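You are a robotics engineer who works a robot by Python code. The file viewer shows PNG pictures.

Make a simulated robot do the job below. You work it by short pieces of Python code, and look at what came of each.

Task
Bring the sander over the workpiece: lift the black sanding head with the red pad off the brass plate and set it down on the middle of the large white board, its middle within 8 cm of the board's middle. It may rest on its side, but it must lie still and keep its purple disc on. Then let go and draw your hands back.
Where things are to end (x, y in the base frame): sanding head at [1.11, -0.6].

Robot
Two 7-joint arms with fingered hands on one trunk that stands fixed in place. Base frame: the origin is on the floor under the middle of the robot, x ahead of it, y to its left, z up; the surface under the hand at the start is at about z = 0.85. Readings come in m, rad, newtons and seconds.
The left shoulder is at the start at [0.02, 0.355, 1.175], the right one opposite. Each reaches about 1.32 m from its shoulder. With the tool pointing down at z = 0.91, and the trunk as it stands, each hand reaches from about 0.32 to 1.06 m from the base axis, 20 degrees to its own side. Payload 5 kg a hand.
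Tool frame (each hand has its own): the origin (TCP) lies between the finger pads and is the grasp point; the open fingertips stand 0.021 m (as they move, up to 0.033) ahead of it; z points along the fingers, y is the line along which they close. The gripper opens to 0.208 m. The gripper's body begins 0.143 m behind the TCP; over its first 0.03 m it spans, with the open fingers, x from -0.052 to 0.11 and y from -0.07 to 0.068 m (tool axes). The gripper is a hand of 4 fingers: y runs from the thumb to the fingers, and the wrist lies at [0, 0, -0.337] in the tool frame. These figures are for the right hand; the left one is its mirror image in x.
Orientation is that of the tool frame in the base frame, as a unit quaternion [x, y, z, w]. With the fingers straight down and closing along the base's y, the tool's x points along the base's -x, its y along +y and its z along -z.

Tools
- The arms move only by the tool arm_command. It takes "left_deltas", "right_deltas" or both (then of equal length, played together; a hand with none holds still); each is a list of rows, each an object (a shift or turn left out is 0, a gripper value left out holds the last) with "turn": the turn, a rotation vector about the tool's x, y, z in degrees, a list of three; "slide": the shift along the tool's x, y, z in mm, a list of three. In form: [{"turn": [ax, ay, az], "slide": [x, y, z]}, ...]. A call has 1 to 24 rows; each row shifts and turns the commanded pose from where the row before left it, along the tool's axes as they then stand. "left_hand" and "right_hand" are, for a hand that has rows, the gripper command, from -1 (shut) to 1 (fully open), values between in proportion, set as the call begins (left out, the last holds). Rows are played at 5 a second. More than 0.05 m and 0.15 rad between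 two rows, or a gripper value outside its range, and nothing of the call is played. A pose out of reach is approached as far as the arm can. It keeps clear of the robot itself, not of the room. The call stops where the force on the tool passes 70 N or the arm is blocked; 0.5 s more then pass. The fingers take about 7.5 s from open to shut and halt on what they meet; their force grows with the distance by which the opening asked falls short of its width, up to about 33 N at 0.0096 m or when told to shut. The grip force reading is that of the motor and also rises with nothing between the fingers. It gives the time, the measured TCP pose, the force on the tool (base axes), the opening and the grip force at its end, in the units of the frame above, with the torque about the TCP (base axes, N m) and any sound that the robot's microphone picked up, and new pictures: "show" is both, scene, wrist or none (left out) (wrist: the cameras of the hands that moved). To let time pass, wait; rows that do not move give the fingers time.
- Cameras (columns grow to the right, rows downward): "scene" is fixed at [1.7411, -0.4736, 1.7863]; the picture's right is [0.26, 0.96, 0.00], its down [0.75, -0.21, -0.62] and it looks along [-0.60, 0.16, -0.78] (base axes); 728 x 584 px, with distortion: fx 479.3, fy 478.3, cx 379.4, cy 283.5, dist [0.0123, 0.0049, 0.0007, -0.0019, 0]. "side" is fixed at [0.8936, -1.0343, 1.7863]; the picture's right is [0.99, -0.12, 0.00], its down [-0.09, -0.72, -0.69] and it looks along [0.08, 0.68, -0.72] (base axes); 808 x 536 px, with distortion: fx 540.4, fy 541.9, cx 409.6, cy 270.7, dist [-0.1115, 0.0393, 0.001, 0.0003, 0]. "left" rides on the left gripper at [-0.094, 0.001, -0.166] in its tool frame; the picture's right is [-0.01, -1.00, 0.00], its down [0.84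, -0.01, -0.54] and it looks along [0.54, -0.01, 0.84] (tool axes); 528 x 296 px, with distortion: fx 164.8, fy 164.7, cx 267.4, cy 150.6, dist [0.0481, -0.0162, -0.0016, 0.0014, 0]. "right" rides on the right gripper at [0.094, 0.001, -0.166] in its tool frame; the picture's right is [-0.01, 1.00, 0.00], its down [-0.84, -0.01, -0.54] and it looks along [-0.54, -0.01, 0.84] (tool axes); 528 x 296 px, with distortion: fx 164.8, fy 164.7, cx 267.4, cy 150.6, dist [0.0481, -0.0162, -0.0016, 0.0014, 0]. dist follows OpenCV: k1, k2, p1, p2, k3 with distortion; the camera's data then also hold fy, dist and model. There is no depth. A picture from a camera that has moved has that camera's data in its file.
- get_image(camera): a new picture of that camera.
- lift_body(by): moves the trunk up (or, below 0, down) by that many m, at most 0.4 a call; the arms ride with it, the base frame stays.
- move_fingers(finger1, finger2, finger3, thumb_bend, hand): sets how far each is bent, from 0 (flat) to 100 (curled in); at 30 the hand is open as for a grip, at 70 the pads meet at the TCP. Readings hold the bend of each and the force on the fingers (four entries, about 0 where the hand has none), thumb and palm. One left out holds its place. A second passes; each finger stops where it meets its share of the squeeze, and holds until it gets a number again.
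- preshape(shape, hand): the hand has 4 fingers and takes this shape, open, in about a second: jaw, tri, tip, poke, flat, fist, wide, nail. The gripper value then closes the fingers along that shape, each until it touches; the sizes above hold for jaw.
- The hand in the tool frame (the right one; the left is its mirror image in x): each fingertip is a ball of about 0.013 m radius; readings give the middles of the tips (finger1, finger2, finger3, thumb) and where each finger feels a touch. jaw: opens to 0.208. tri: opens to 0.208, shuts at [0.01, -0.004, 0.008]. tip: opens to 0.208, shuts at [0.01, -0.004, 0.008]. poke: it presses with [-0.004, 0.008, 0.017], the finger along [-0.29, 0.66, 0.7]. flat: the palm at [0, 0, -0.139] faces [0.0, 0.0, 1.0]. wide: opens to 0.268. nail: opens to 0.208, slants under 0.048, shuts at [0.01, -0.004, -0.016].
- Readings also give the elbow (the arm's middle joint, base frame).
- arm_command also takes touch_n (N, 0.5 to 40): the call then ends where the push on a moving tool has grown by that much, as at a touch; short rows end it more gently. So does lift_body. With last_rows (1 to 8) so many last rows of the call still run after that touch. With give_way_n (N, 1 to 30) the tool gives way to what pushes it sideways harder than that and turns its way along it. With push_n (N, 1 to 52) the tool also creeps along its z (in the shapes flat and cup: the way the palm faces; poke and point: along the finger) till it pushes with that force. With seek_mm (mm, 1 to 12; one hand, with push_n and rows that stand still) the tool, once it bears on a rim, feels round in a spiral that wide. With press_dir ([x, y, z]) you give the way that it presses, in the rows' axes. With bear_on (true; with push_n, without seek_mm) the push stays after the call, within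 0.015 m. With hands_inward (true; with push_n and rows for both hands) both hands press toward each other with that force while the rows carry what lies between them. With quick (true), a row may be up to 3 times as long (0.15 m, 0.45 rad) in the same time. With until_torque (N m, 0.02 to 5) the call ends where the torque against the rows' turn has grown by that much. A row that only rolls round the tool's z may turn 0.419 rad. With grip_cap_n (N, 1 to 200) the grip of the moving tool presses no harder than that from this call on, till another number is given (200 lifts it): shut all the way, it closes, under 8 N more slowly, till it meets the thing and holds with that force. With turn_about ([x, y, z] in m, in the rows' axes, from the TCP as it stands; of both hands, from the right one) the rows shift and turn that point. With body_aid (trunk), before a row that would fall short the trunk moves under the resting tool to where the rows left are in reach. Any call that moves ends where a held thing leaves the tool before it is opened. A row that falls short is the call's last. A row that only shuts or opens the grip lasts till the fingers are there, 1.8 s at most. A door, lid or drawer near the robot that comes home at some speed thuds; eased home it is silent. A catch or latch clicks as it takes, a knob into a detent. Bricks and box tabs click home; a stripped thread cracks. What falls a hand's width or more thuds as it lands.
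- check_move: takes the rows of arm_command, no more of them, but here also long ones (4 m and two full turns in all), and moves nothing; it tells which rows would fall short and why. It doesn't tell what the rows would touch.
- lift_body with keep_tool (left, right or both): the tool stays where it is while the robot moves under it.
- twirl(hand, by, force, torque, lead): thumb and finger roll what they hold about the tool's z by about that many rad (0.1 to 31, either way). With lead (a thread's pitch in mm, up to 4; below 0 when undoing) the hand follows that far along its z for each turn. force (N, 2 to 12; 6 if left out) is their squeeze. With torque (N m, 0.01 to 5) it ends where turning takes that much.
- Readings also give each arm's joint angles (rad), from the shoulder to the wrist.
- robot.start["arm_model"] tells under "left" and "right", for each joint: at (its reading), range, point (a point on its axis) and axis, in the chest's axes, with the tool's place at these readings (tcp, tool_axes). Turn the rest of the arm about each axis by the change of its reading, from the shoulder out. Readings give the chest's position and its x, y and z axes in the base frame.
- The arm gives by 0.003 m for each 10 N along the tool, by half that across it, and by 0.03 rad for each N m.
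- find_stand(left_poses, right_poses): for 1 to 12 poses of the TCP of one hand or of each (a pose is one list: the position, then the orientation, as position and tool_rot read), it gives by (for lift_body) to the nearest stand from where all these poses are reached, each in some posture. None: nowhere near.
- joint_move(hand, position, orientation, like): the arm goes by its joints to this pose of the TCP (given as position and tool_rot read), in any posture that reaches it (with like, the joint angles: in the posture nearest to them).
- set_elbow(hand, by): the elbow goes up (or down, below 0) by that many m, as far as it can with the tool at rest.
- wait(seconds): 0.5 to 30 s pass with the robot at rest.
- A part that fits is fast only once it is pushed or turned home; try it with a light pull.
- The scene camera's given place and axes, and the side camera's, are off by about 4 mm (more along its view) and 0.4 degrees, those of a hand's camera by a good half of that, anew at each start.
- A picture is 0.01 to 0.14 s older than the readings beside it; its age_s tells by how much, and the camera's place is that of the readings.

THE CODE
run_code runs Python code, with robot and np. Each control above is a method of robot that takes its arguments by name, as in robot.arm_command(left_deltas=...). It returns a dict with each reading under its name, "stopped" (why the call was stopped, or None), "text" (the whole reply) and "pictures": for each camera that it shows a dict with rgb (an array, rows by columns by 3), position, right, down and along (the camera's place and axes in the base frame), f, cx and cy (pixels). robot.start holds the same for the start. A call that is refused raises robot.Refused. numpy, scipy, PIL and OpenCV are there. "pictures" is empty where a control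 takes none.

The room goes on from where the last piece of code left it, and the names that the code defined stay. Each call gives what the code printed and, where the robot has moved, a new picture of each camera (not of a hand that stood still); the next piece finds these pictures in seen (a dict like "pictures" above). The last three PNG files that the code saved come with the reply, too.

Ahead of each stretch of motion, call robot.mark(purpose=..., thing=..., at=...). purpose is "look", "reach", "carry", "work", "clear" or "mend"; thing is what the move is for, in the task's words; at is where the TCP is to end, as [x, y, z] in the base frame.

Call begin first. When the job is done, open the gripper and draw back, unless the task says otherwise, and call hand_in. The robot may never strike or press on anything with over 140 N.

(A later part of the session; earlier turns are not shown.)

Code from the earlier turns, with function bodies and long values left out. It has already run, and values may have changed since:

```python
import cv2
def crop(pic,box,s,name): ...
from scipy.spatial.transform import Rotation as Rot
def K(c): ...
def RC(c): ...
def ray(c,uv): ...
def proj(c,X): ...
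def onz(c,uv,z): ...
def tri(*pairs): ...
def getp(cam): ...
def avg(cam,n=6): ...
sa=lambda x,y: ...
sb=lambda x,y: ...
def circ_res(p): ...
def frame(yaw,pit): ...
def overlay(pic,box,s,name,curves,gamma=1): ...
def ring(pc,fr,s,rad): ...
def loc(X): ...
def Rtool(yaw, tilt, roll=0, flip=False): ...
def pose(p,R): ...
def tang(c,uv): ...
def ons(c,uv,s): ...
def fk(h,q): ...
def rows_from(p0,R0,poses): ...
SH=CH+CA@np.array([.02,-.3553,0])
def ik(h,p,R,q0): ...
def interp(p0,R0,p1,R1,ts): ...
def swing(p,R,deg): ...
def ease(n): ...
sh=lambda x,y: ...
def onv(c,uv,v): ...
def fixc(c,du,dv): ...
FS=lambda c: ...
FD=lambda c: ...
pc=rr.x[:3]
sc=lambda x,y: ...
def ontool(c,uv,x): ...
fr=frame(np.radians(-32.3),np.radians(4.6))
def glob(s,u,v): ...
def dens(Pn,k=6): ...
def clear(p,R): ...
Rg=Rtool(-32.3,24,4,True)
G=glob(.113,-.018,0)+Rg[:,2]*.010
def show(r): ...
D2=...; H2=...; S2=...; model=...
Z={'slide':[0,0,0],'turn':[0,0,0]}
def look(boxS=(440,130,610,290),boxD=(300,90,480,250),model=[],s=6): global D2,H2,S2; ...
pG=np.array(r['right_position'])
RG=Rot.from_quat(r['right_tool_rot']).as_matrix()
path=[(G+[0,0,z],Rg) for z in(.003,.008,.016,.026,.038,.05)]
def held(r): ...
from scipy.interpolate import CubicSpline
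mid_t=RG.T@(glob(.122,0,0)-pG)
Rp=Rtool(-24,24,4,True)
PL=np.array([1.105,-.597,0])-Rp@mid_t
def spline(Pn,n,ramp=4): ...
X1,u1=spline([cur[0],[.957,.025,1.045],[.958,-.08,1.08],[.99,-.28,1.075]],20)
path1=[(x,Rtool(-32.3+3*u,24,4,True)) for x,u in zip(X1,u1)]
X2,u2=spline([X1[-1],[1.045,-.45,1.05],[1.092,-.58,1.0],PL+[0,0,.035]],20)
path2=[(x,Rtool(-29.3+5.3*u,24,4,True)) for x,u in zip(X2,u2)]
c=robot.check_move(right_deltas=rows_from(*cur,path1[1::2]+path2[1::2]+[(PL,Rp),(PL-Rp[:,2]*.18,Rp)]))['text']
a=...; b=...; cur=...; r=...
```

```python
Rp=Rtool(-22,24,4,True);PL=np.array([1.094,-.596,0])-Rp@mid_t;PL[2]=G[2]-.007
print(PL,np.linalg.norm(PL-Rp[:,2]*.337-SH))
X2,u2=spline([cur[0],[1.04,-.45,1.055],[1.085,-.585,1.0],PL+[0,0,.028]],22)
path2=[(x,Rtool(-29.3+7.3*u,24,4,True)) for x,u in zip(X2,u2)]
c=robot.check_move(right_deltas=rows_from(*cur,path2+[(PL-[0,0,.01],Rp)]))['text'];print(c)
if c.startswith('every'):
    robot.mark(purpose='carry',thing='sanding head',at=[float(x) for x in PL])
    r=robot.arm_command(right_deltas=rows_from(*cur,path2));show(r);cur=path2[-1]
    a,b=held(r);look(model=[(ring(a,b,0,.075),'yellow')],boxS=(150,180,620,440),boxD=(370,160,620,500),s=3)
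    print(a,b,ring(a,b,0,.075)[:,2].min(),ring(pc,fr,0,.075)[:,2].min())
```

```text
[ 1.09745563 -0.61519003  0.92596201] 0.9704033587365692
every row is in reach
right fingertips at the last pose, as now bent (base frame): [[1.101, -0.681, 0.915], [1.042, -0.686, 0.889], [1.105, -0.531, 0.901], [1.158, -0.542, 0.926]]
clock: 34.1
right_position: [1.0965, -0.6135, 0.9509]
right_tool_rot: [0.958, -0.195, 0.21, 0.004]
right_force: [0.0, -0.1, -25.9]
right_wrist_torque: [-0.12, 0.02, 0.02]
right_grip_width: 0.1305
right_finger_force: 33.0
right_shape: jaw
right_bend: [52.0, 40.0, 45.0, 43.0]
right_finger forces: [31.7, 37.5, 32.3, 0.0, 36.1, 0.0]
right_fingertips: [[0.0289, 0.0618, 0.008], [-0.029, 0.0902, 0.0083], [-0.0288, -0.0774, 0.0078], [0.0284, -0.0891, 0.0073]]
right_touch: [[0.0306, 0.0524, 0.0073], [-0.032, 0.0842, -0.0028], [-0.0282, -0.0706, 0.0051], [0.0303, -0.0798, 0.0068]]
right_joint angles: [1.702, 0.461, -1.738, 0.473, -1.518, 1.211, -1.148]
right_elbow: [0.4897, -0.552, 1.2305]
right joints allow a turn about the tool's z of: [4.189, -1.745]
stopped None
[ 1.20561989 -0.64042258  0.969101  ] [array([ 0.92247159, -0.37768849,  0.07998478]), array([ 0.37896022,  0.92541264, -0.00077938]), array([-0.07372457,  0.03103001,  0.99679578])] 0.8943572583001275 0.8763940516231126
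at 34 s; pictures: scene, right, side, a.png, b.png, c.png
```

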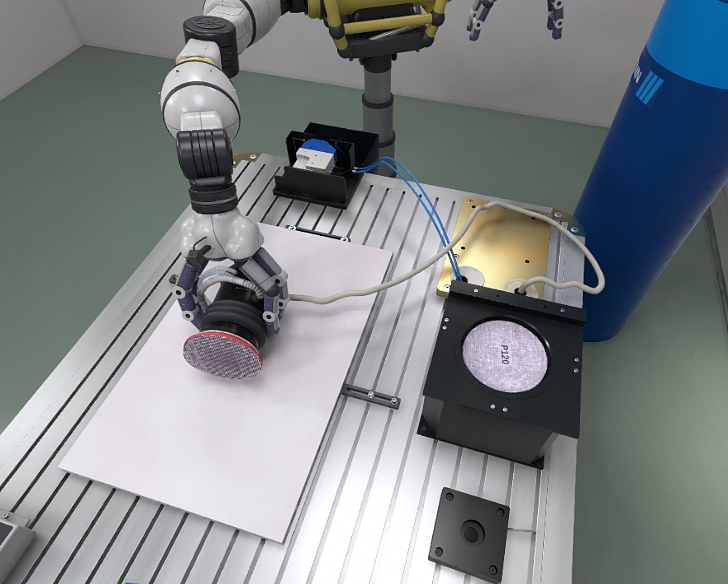

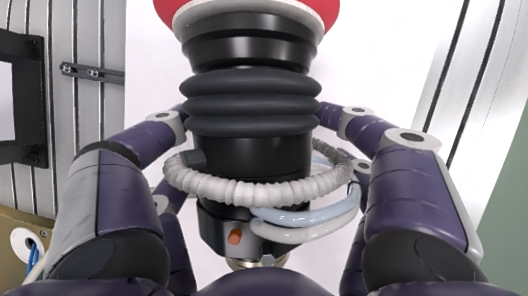

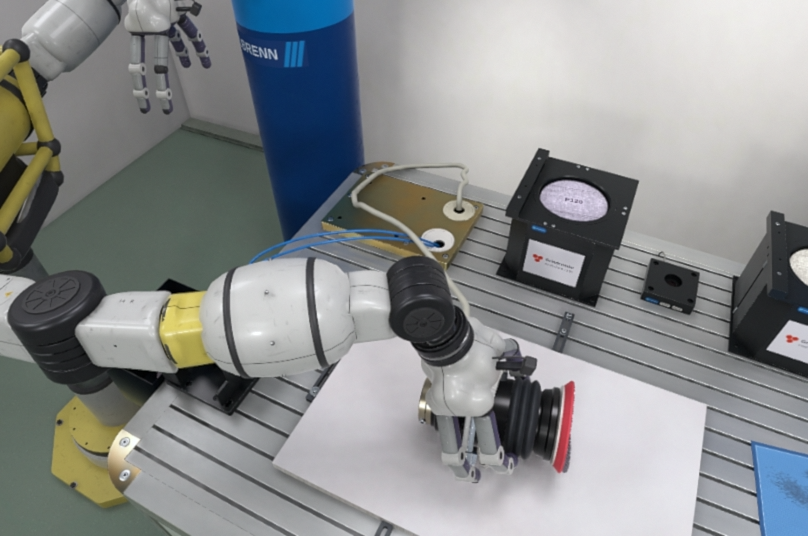

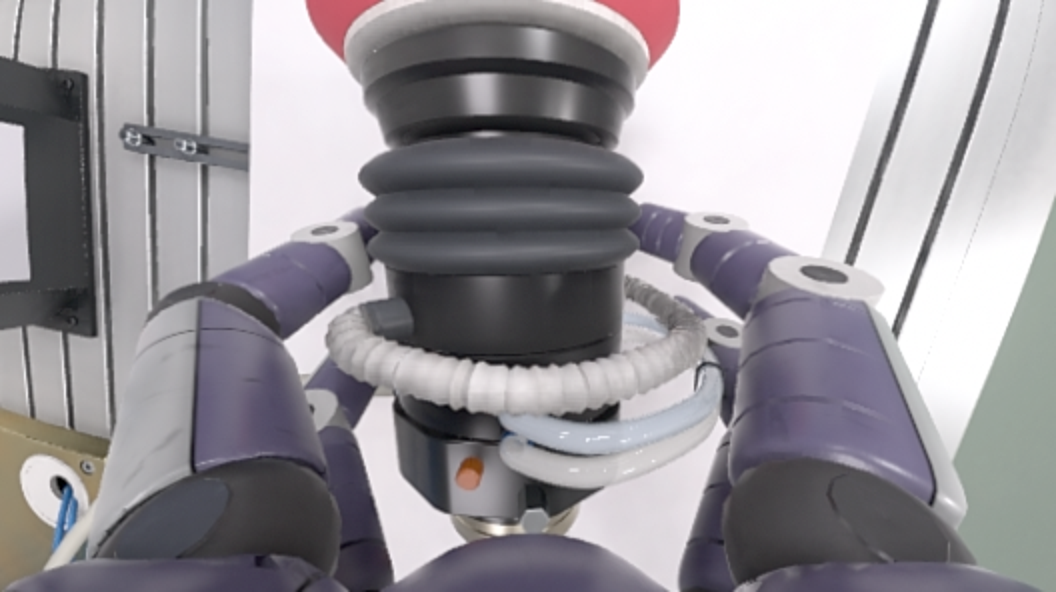

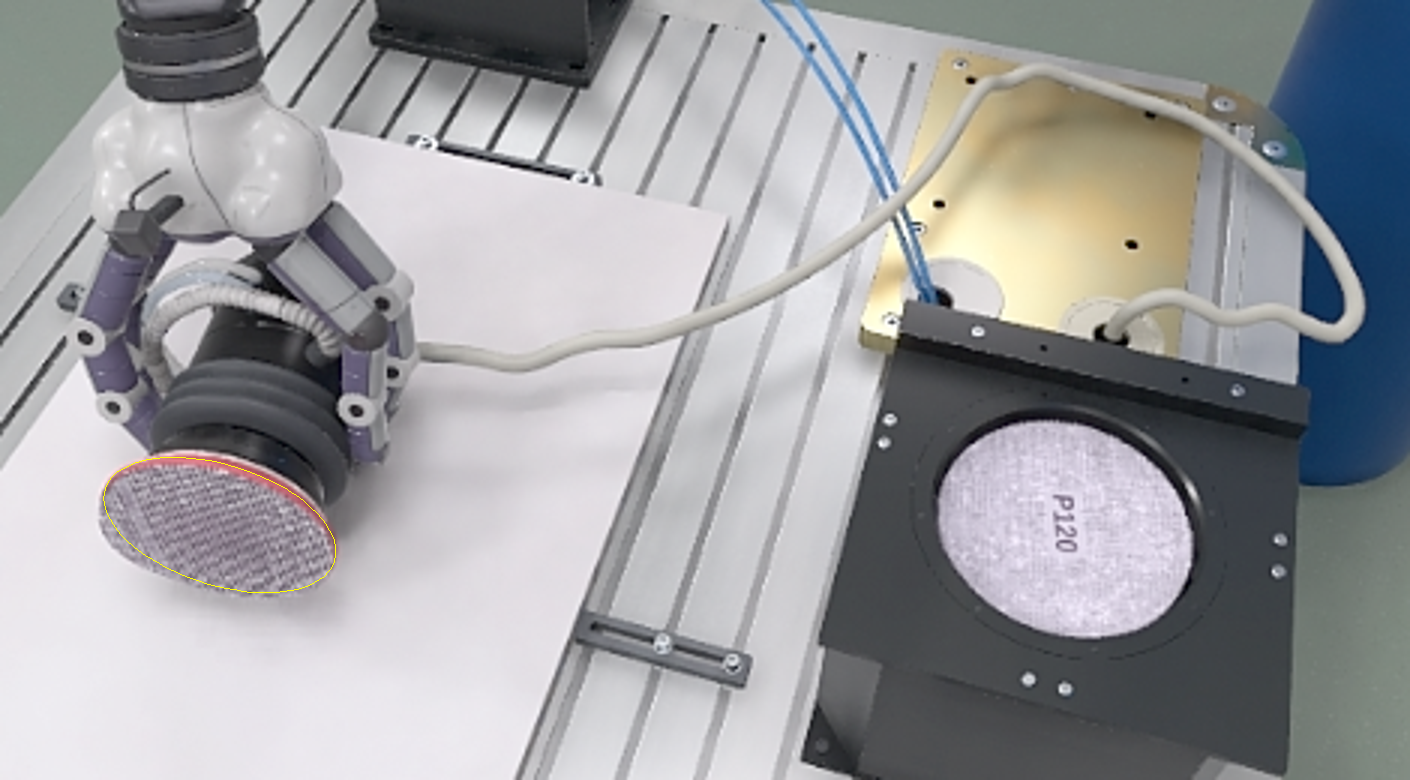

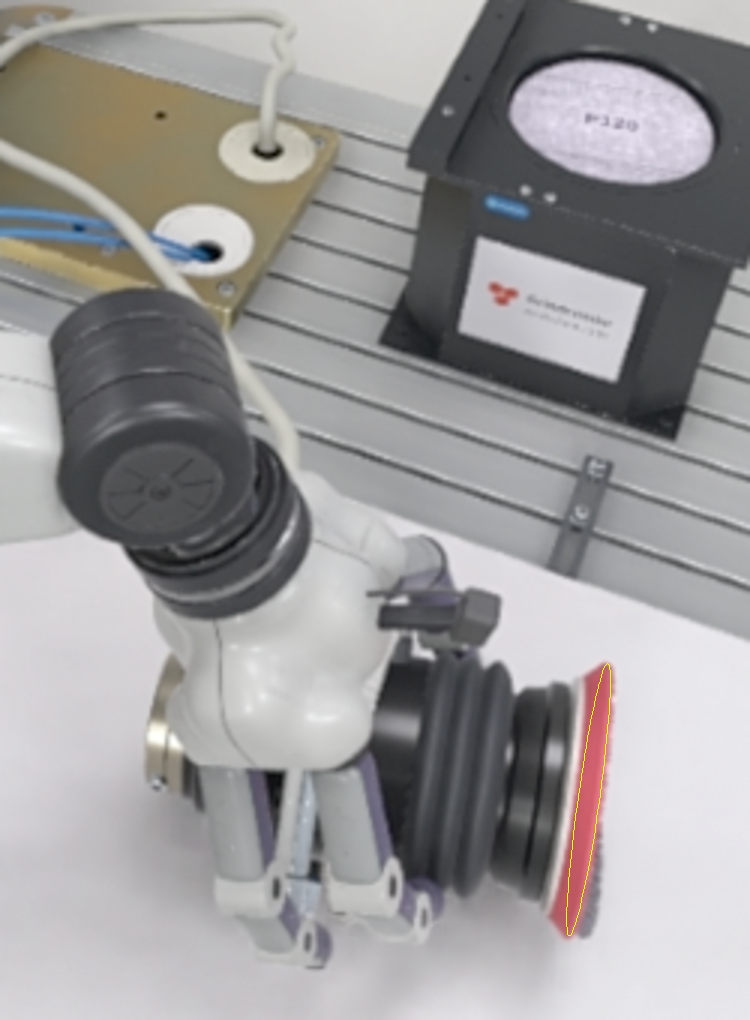

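```python
dz=np.cumsum([.004]*4+[.003]+[.0016]*13)
path=[(cur[0]-[0,0,z],Rp) for z in dz]
robot.mark(purpose='carry',thing='sanding head',at=[float(x) for x in PL])
r=robot.arm_command(right_deltas=rows_from(*cur,path),touch_n=18);show(r)
a,b=held(r);print(a,b)
look(model=[(ring(a,b,0,.075),'yellow')],boxS=(150,220,330,400),boxD=(400,330,600,510),s=5)
```

```text
clock: 37.6
right_position: [1.0958, -0.6116, 0.9282]
right_tool_rot: [0.958, -0.195, 0.21, 0.004]
right_force: [-1.4, 0.8, -20.0]
right_wrist_torque: [-0.2, 0.02, 0.06]
right_grip_width: 0.1305
right_finger_force: 33.0
right_shape: jaw
right_bend: [52.0, 40.0, 45.0, 43.0]
right_finger forces: [31.6, 36.9, 31.8, 0.1, 36.0, 0.1]
right_fingertips: [[0.0289, 0.0618, 0.008], [-0.029, 0.0902, 0.0083], [-0.0288, -0.0774, 0.0078], [0.03, -0.0888, 0.0086]]
right_touch: [[0.0295, 0.0519, 0.0067], [-0.0324, 0.0842, -0.0027], [-0.0285, -0.0708, 0.0056], [0.0303, -0.0799, 0.0061]]
right_joint angles: [1.681, 0.471, -1.738, 0.496, -1.525, 1.187, -1.133]
right_elbow: [0.4887, -0.5542, 1.2198]
right joints allow a turn about the tool's z of: [4.014, -1.745]
stopped in row 15 (right hand): the force on the tool changed by as much as was asked; the commanded pose now lies on the row's line, as far along as the tool got
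stopped stopped in row 15 (right hand): the force on the tool changed by as much as was asked; the commanded pose now lies on the row's line, as far along as the tool got
[ 1.20491989 -0.63852258  0.946401  ] [array([ 0.92247159, -0.37768849,  0.07998478]), array([ 0.37896022,  0.92541264, -0.00077938]), array([-0.07372457,  0.03103001,  0.99679578])]
at 38 s; pictures: scene, right, side, a.png, b.png, c.png
```

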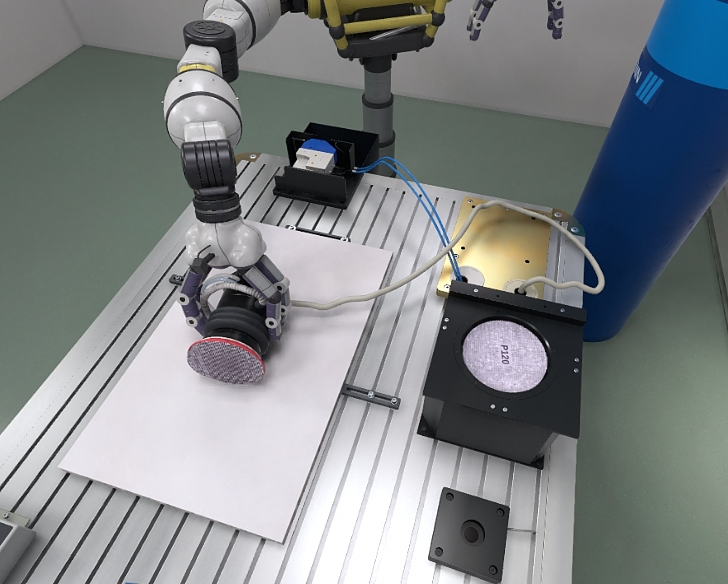

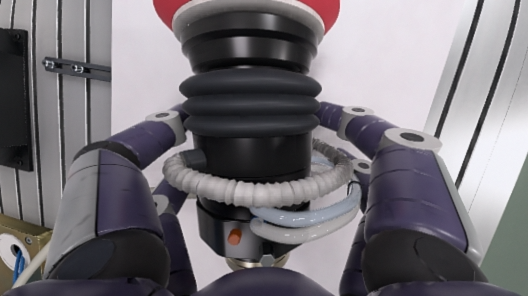

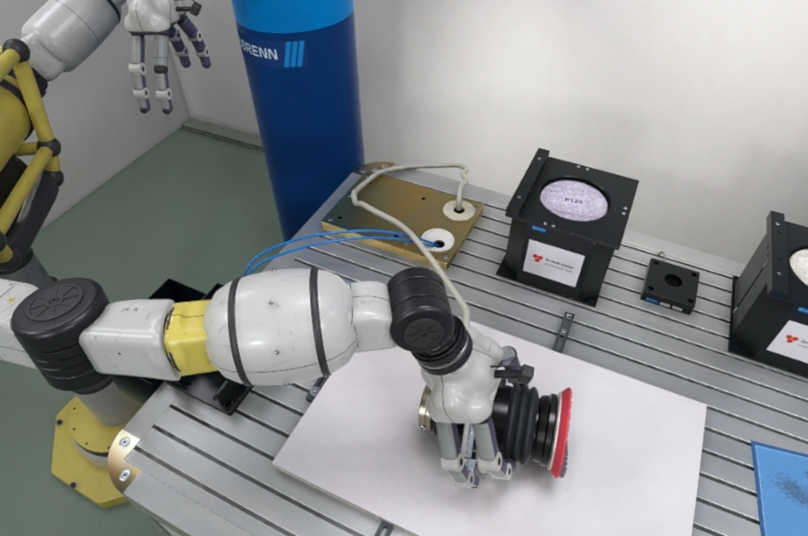

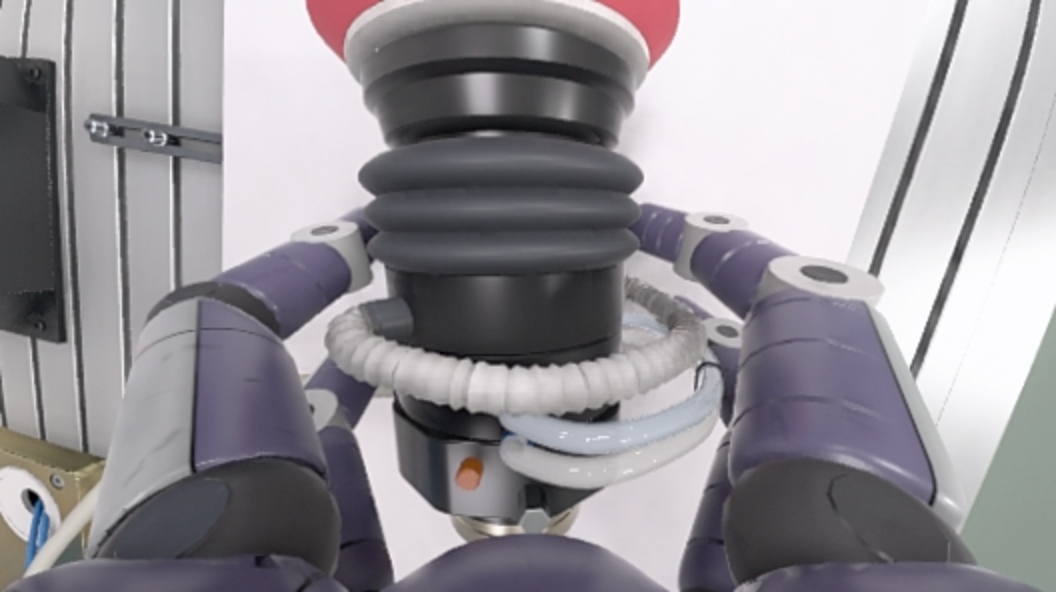

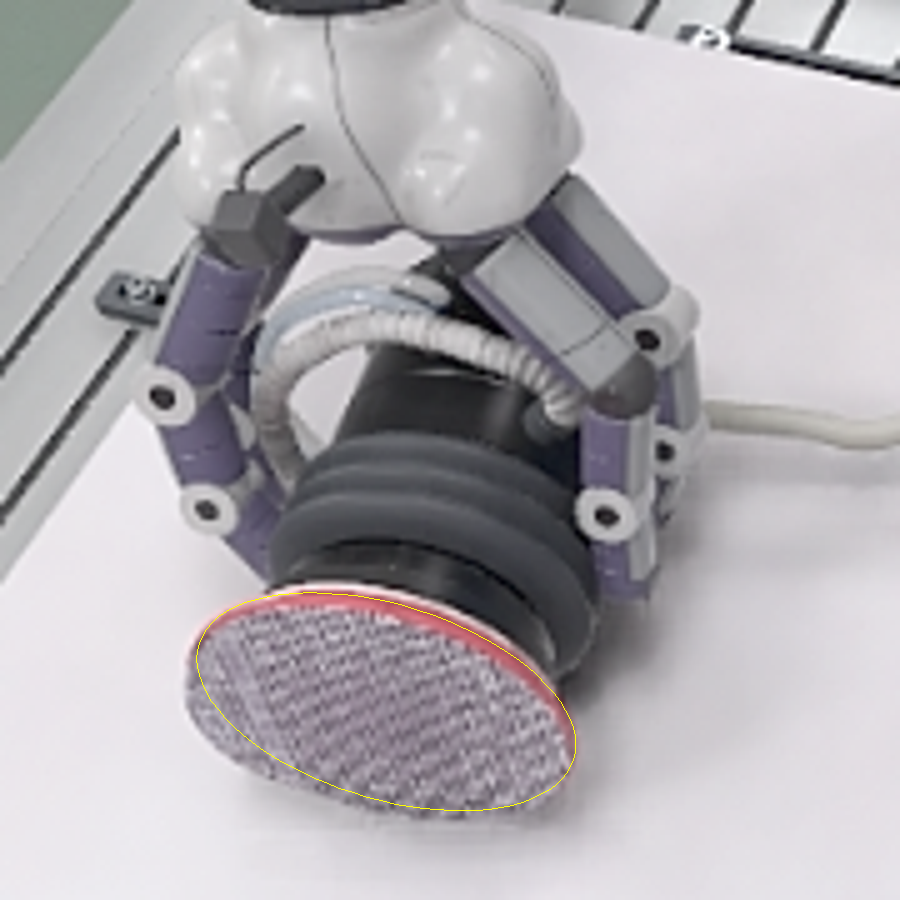

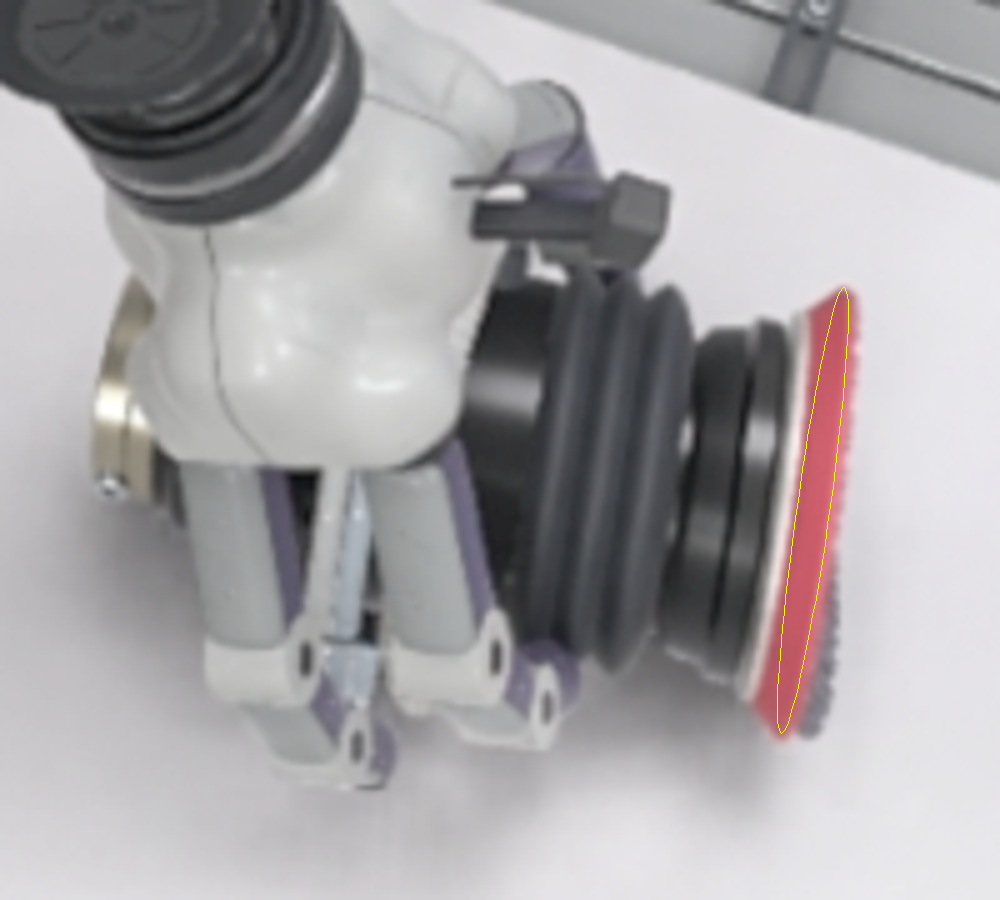

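```python
step={'slide':[float(x) for x in Rp.T@np.array([0,0,-.8])],'turn':[0,0,0]}
r=robot.arm_command(right_deltas=[step]*3+[Z]*2);show(r)
```

```text
clock: 38.6
right_position: [1.0957, -0.6117, 0.9282]
right_tool_rot: [0.958, -0.195, 0.21, 0.004]
right_force: [2.0, 0.6, -16.2]
right_mean force: [1.67, 0.32, -16.34]
right_wrist_torque: [-0.21, 0.05, 0.09]
right_grip_width: 0.1304
right_finger_force: 33.4
right_shape: jaw
right_bend: [52.0, 40.0, 45.0, 43.0]
right_finger forces: [31.4, 36.6, 31.5, 0.0, 36.1, 0.0]
right_fingertips: [[0.0289, 0.0618, 0.008], [-0.029, 0.0902, 0.0083], [-0.0288, -0.0774, 0.0078], [0.03, -0.0888, 0.0086]]
right_touch: [[0.0304, 0.0517, 0.0072], [-0.0329, 0.0836, -0.0027], [-0.0284, -0.07, 0.0049], [0.0303, -0.0807, 0.0062]]
right_joint angles: [1.679, 0.471, -1.738, 0.496, -1.525, 1.187, -1.133]
right_elbow: [0.4887, -0.5542, 1.2198]
right joints allow a turn about the tool's z of: [4.014, -1.745]
stopped None
at 39 s; pictures: scene, side
```

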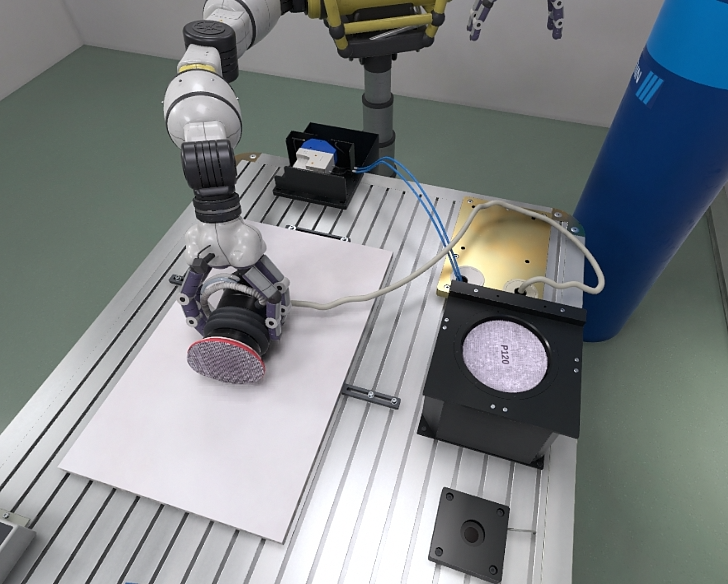

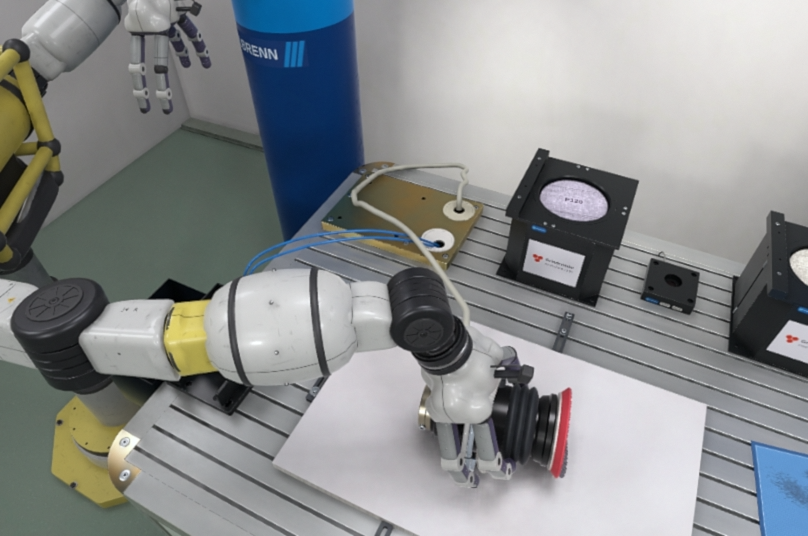

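```python
a0,b0=held(r);Hrest=H2
robot.mark(purpose='clear',thing='sanding head',at=[float(x) for x in r['right_position']])
r=robot.arm_command(right_deltas=[Z]*6,right_hand=1);show(r)
look(model=[(ring(a0,b0,0,.075),'yellow')],boxS=(150,220,330,400),boxD=(400,330,600,510),s=5)
```

```text
clock: 43.2
right_position: [1.096, -0.6116, 0.9275]
right_tool_rot: [0.958, -0.196, 0.209, 0.004]
right_force: [0.2, 0.4, 0.1]
right_mean force: [-0.22, 0.13, -2.59]
right_wrist_torque: [0.01, 0.01, 0.03]
right_grip_width: 0.2073
right_finger_force: 0.0
right_shape: jaw
right_bend: [30.0, 30.0, 30.0, 30.0]
right_finger forces: [0.0, 0.0, 0.1, 0.0, 0.1, 0.0]
right_fingertips: [[0.0291, 0.1168, 0.0079], [-0.0289, 0.1179, 0.0078], [-0.0291, -0.1172, 0.0089], [0.0299, -0.1166, 0.009]]
right_joint angles: [1.677, 0.468, -1.737, 0.489, -1.525, 1.189, -1.136]
right_elbow: [0.4908, -0.5554, 1.2178]
right joints allow a turn about the tool's z of: [4.014, -1.745]
stopped None
at 43 s; pictures: scene, right, side, a.png, b.png, c.png
```

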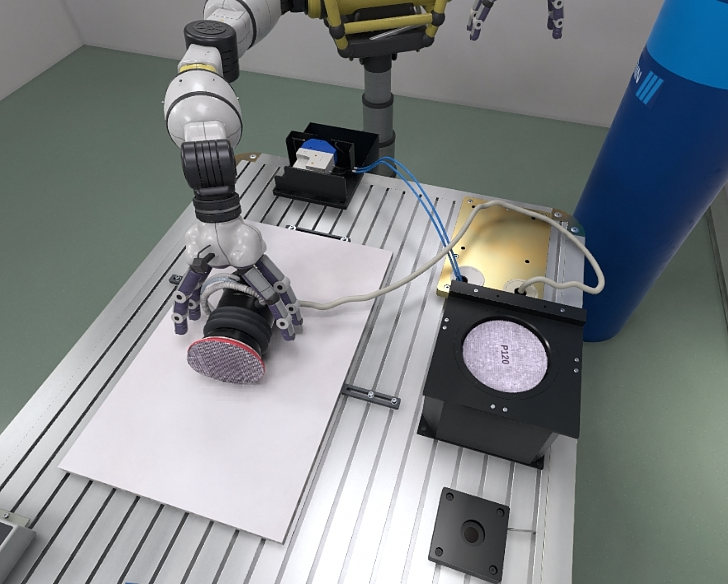

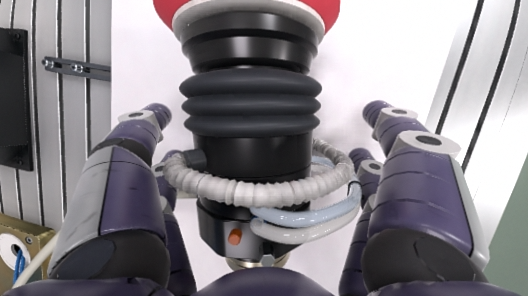

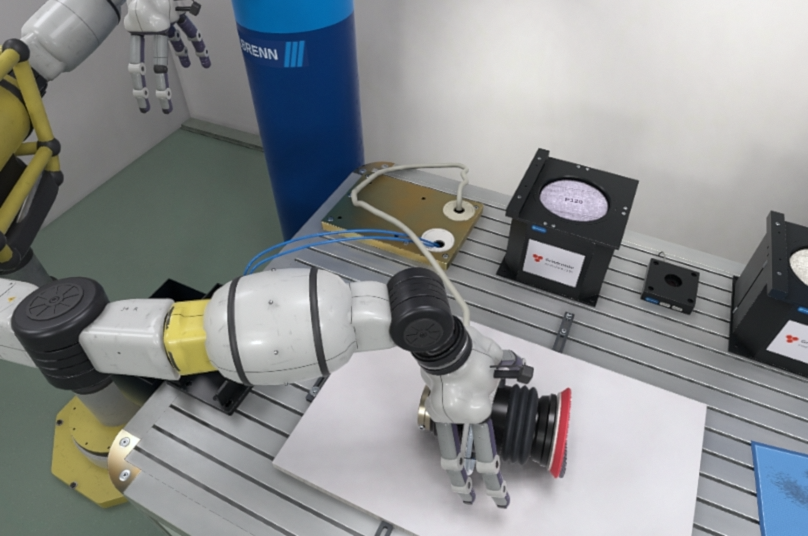

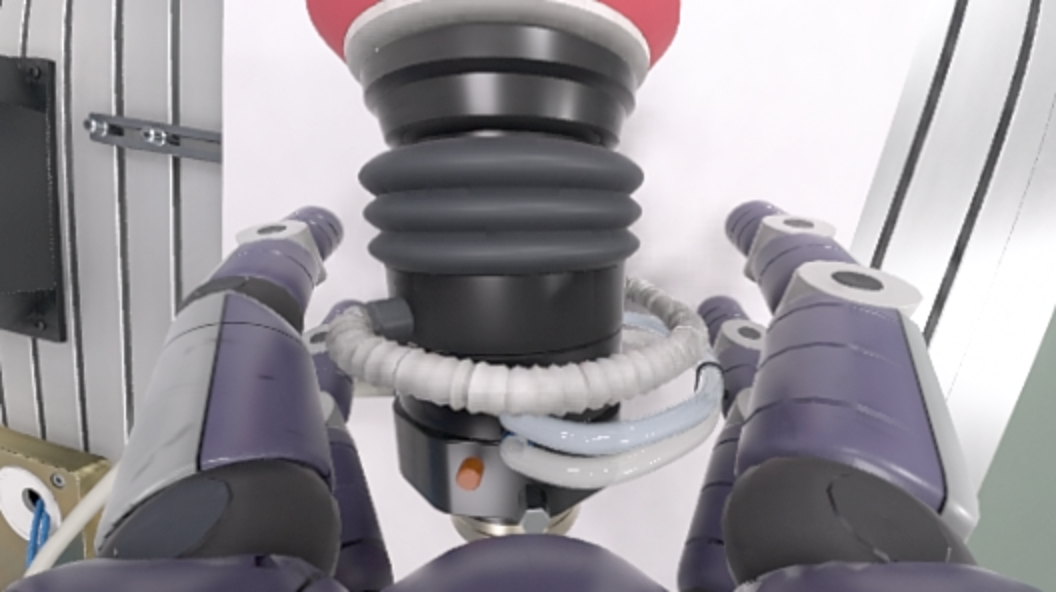

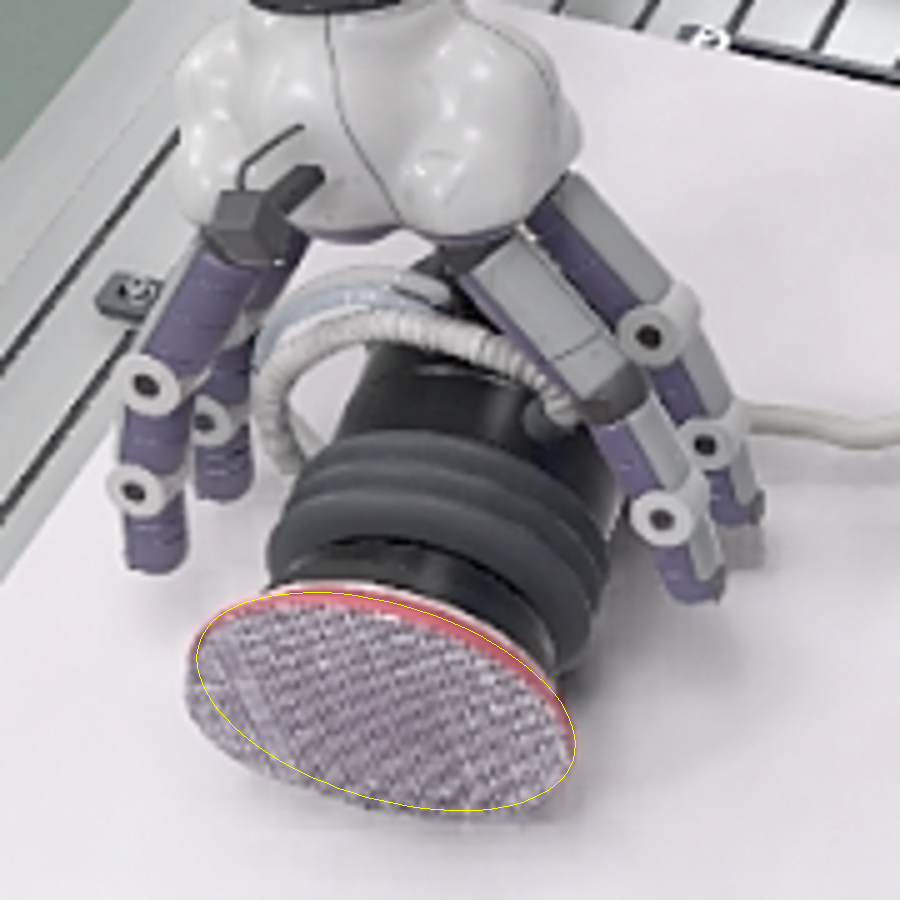

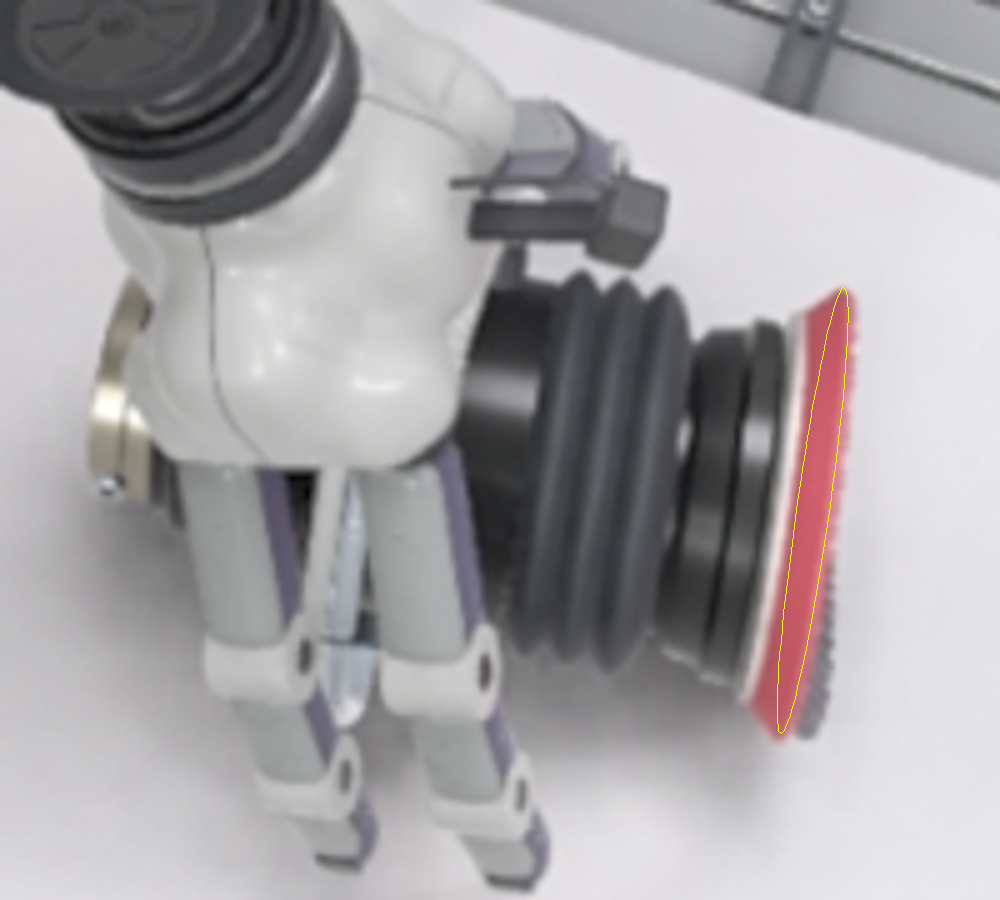

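```python
p0=np.array(r['right_position']);z=Rp[:,2]
path=[(p0-z*d,Rp) for d in(.006,.018,.036,.06,.088,.12,.155)]
e0=path[-1][0];e1=e0-z*.09;END=np.array([.82,-.54,1.18])
for t in(.18,.35,.51,.65,.78,.89,.96,1): path.append(((1-t)**2*e0+2*t*(1-t)*e1+t*t*END,Rp))
rows=rows_from(p0,Rp,path);print([round(np.linalg.norm(x['slide'])) for x in rows])
c=robot.check_move(right_deltas=rows)['text'];print(c)
if c.startswith('every'):
    robot.mark(purpose='clear',thing='sanding head',at=[float(x) for x in END])
    r=robot.arm_command(right_deltas=rows);show(r)
    mid=a0-b0[0]*.123;print('middle',mid,np.hypot(mid[0]-1.11,mid[1]+.6))
    Dprev=D2
    look(model=[(ring(a0,b0,0,.075),'yellow'),(ring(a0,b0,.25,.04),'yellow'),(np.array([mid]),'lime'),(np.array([[1.11,-.6,mid[2]]]),'red')],boxS=(150,220,330,400),boxD=(400,330,600,510),s=5)
    f=lambda p:cv2.cvtColor(p['rgb'][385:485,535:590],cv2.COLOR_RGB2GRAY).astype(np.float32)
    print('pad shift px',cv2.findTransformECC(f(Dprev),f(D2),np.eye(2,3,dtype=np.float32),cv2.MOTION_TRANSLATION))
```

```text
[6, 12, 18, 24, 28, 32, 35, 33, 35, 37, 37, 39, 36, 25, 15]
every row is in reach
right fingertips at the last pose, as now bent (base frame): [[0.805, -0.662, 1.175], [0.756, -0.641, 1.152], [0.844, -0.424, 1.169], [0.894, -0.446, 1.192]]
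clock: 46.7
right_position: [0.8219, -0.5424, 1.1798]
right_tool_rot: [0.957, -0.195, 0.214, 0.004]
right_force: [-0.5, -0.8, -0.3]
right_wrist_torque: [0.0, 0.03, 0.03]
right_grip_width: 0.2073
right_finger_force: 0.0
right_shape: jaw
right_bend: [30.0, 30.0, 30.0, 30.0]
right_finger forces: [0.1, 0.0, 0.1, 0.0, 0.0, 0.1]
right_fingertips: [[0.0291, 0.1168, 0.0079], [-0.0289, 0.1179, 0.0078], [-0.0291, -0.1172, 0.0089], [0.0299, -0.1166, 0.009]]
right_joint angles: [2.129, 0.948, -1.742, 1.559, -1.566, 1.564, -0.585]
right_elbow: [0.3005, -0.7483, 1.3403]
right joints allow a turn about the tool's z of: [3.491, -2.269]
stopped None
middle [ 1.09135588 -0.59216689  0.93656287] 0.020222778499424977
pad shift px (0.999706293316264, array([[ 1.        ,  0.        , -0.01863284],
       [ 0.        ,  1.        ,  0.01371832]], dtype=float32))
at 47 s; pictures: scene, right, side, a.png, b.png, c.png
```

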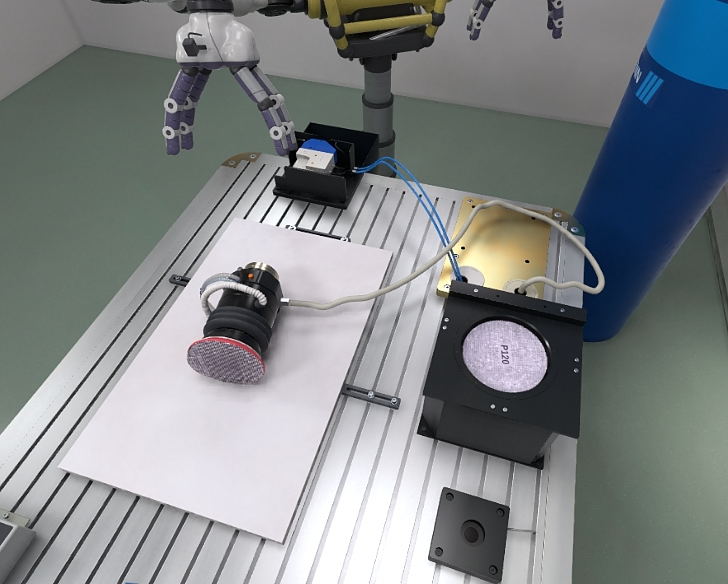

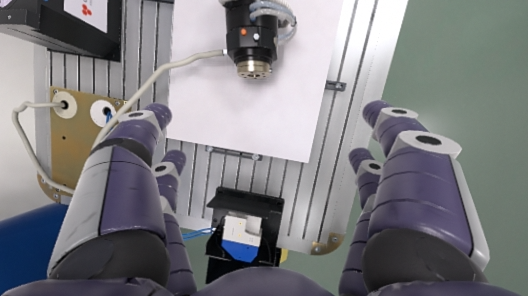

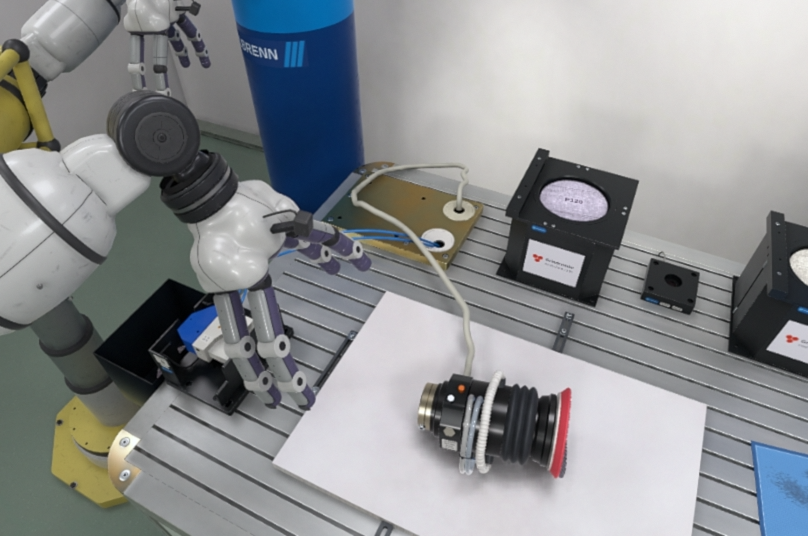

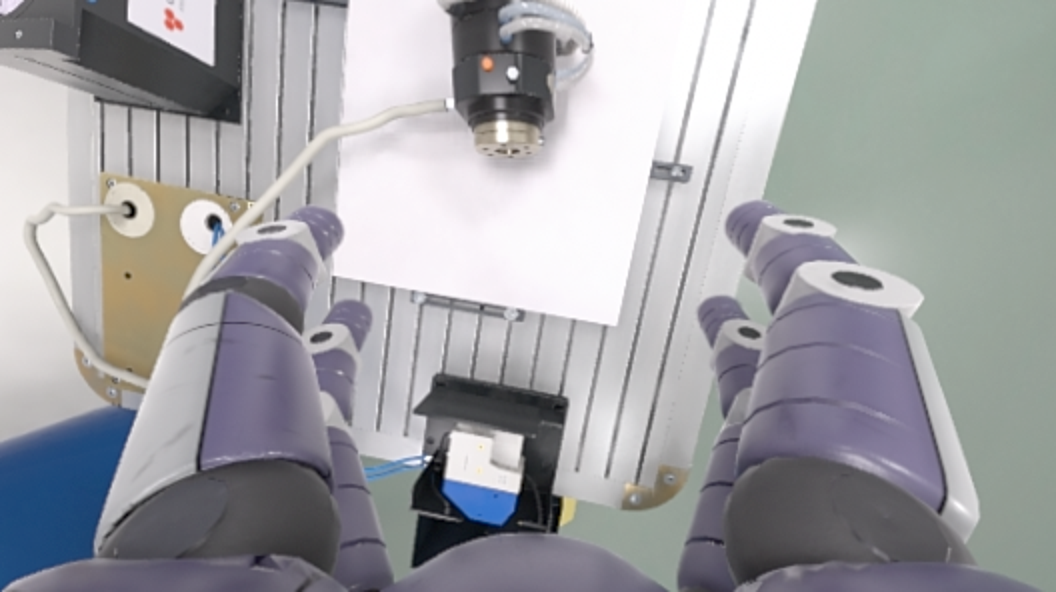

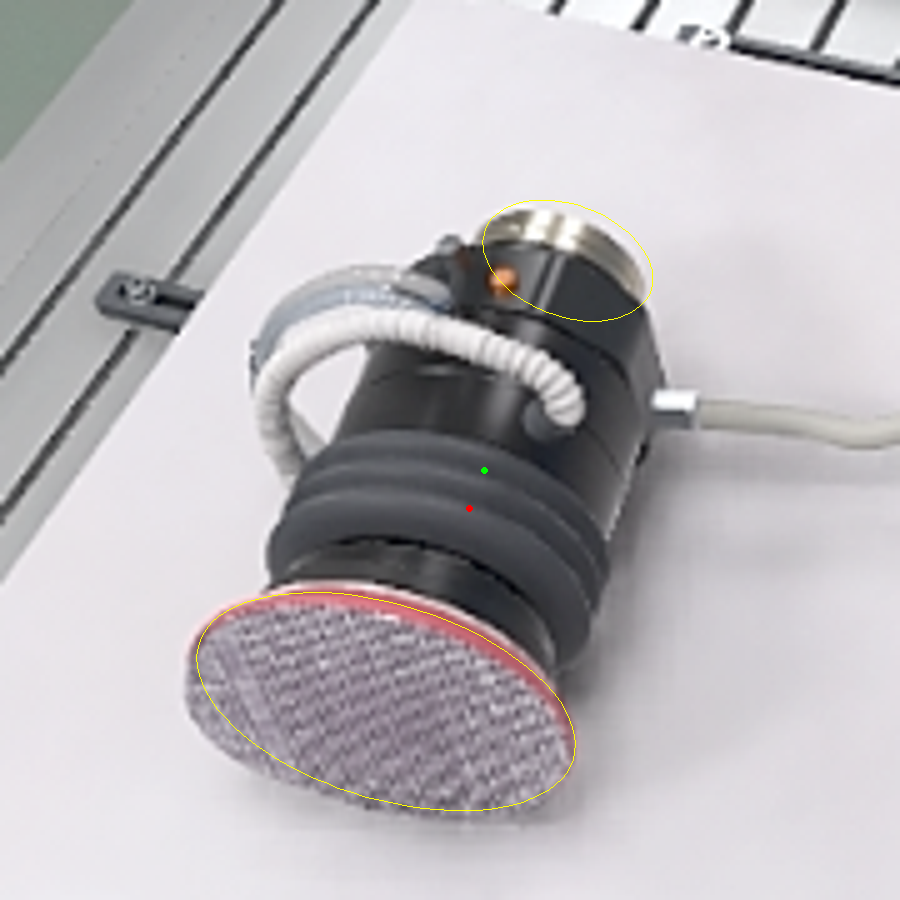

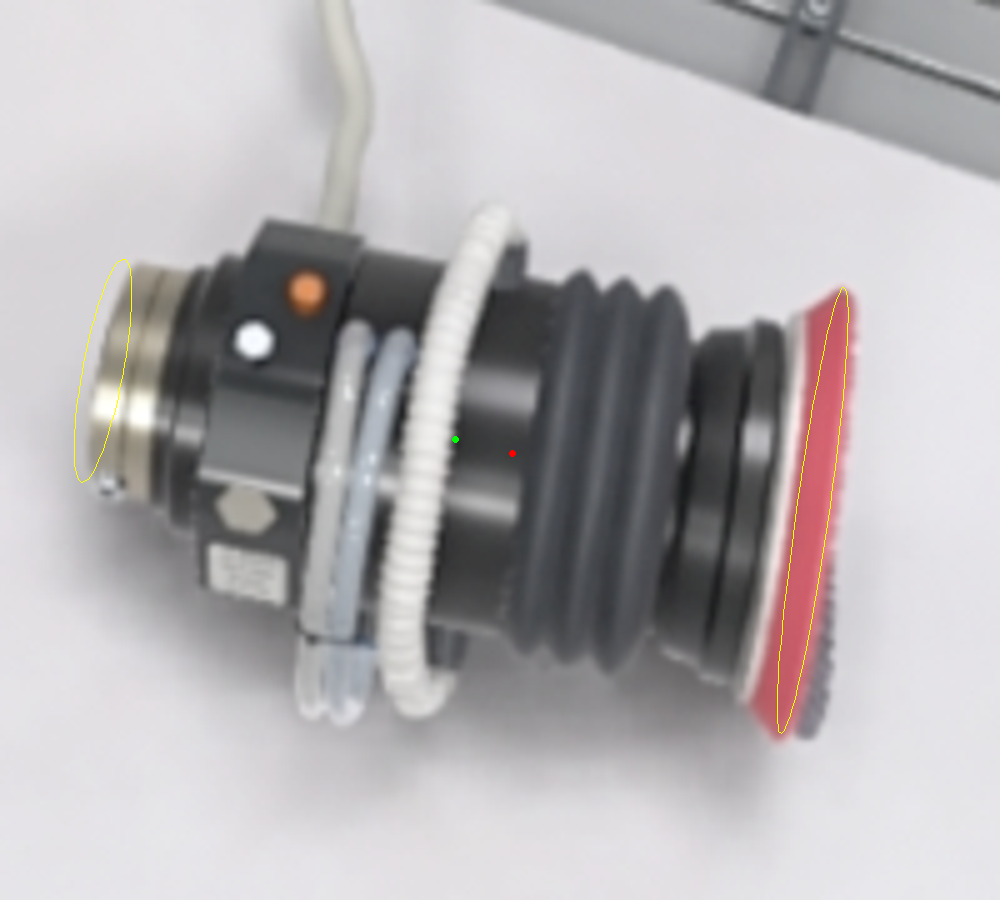

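Request:
hand_in()

```text
Handed in.
```

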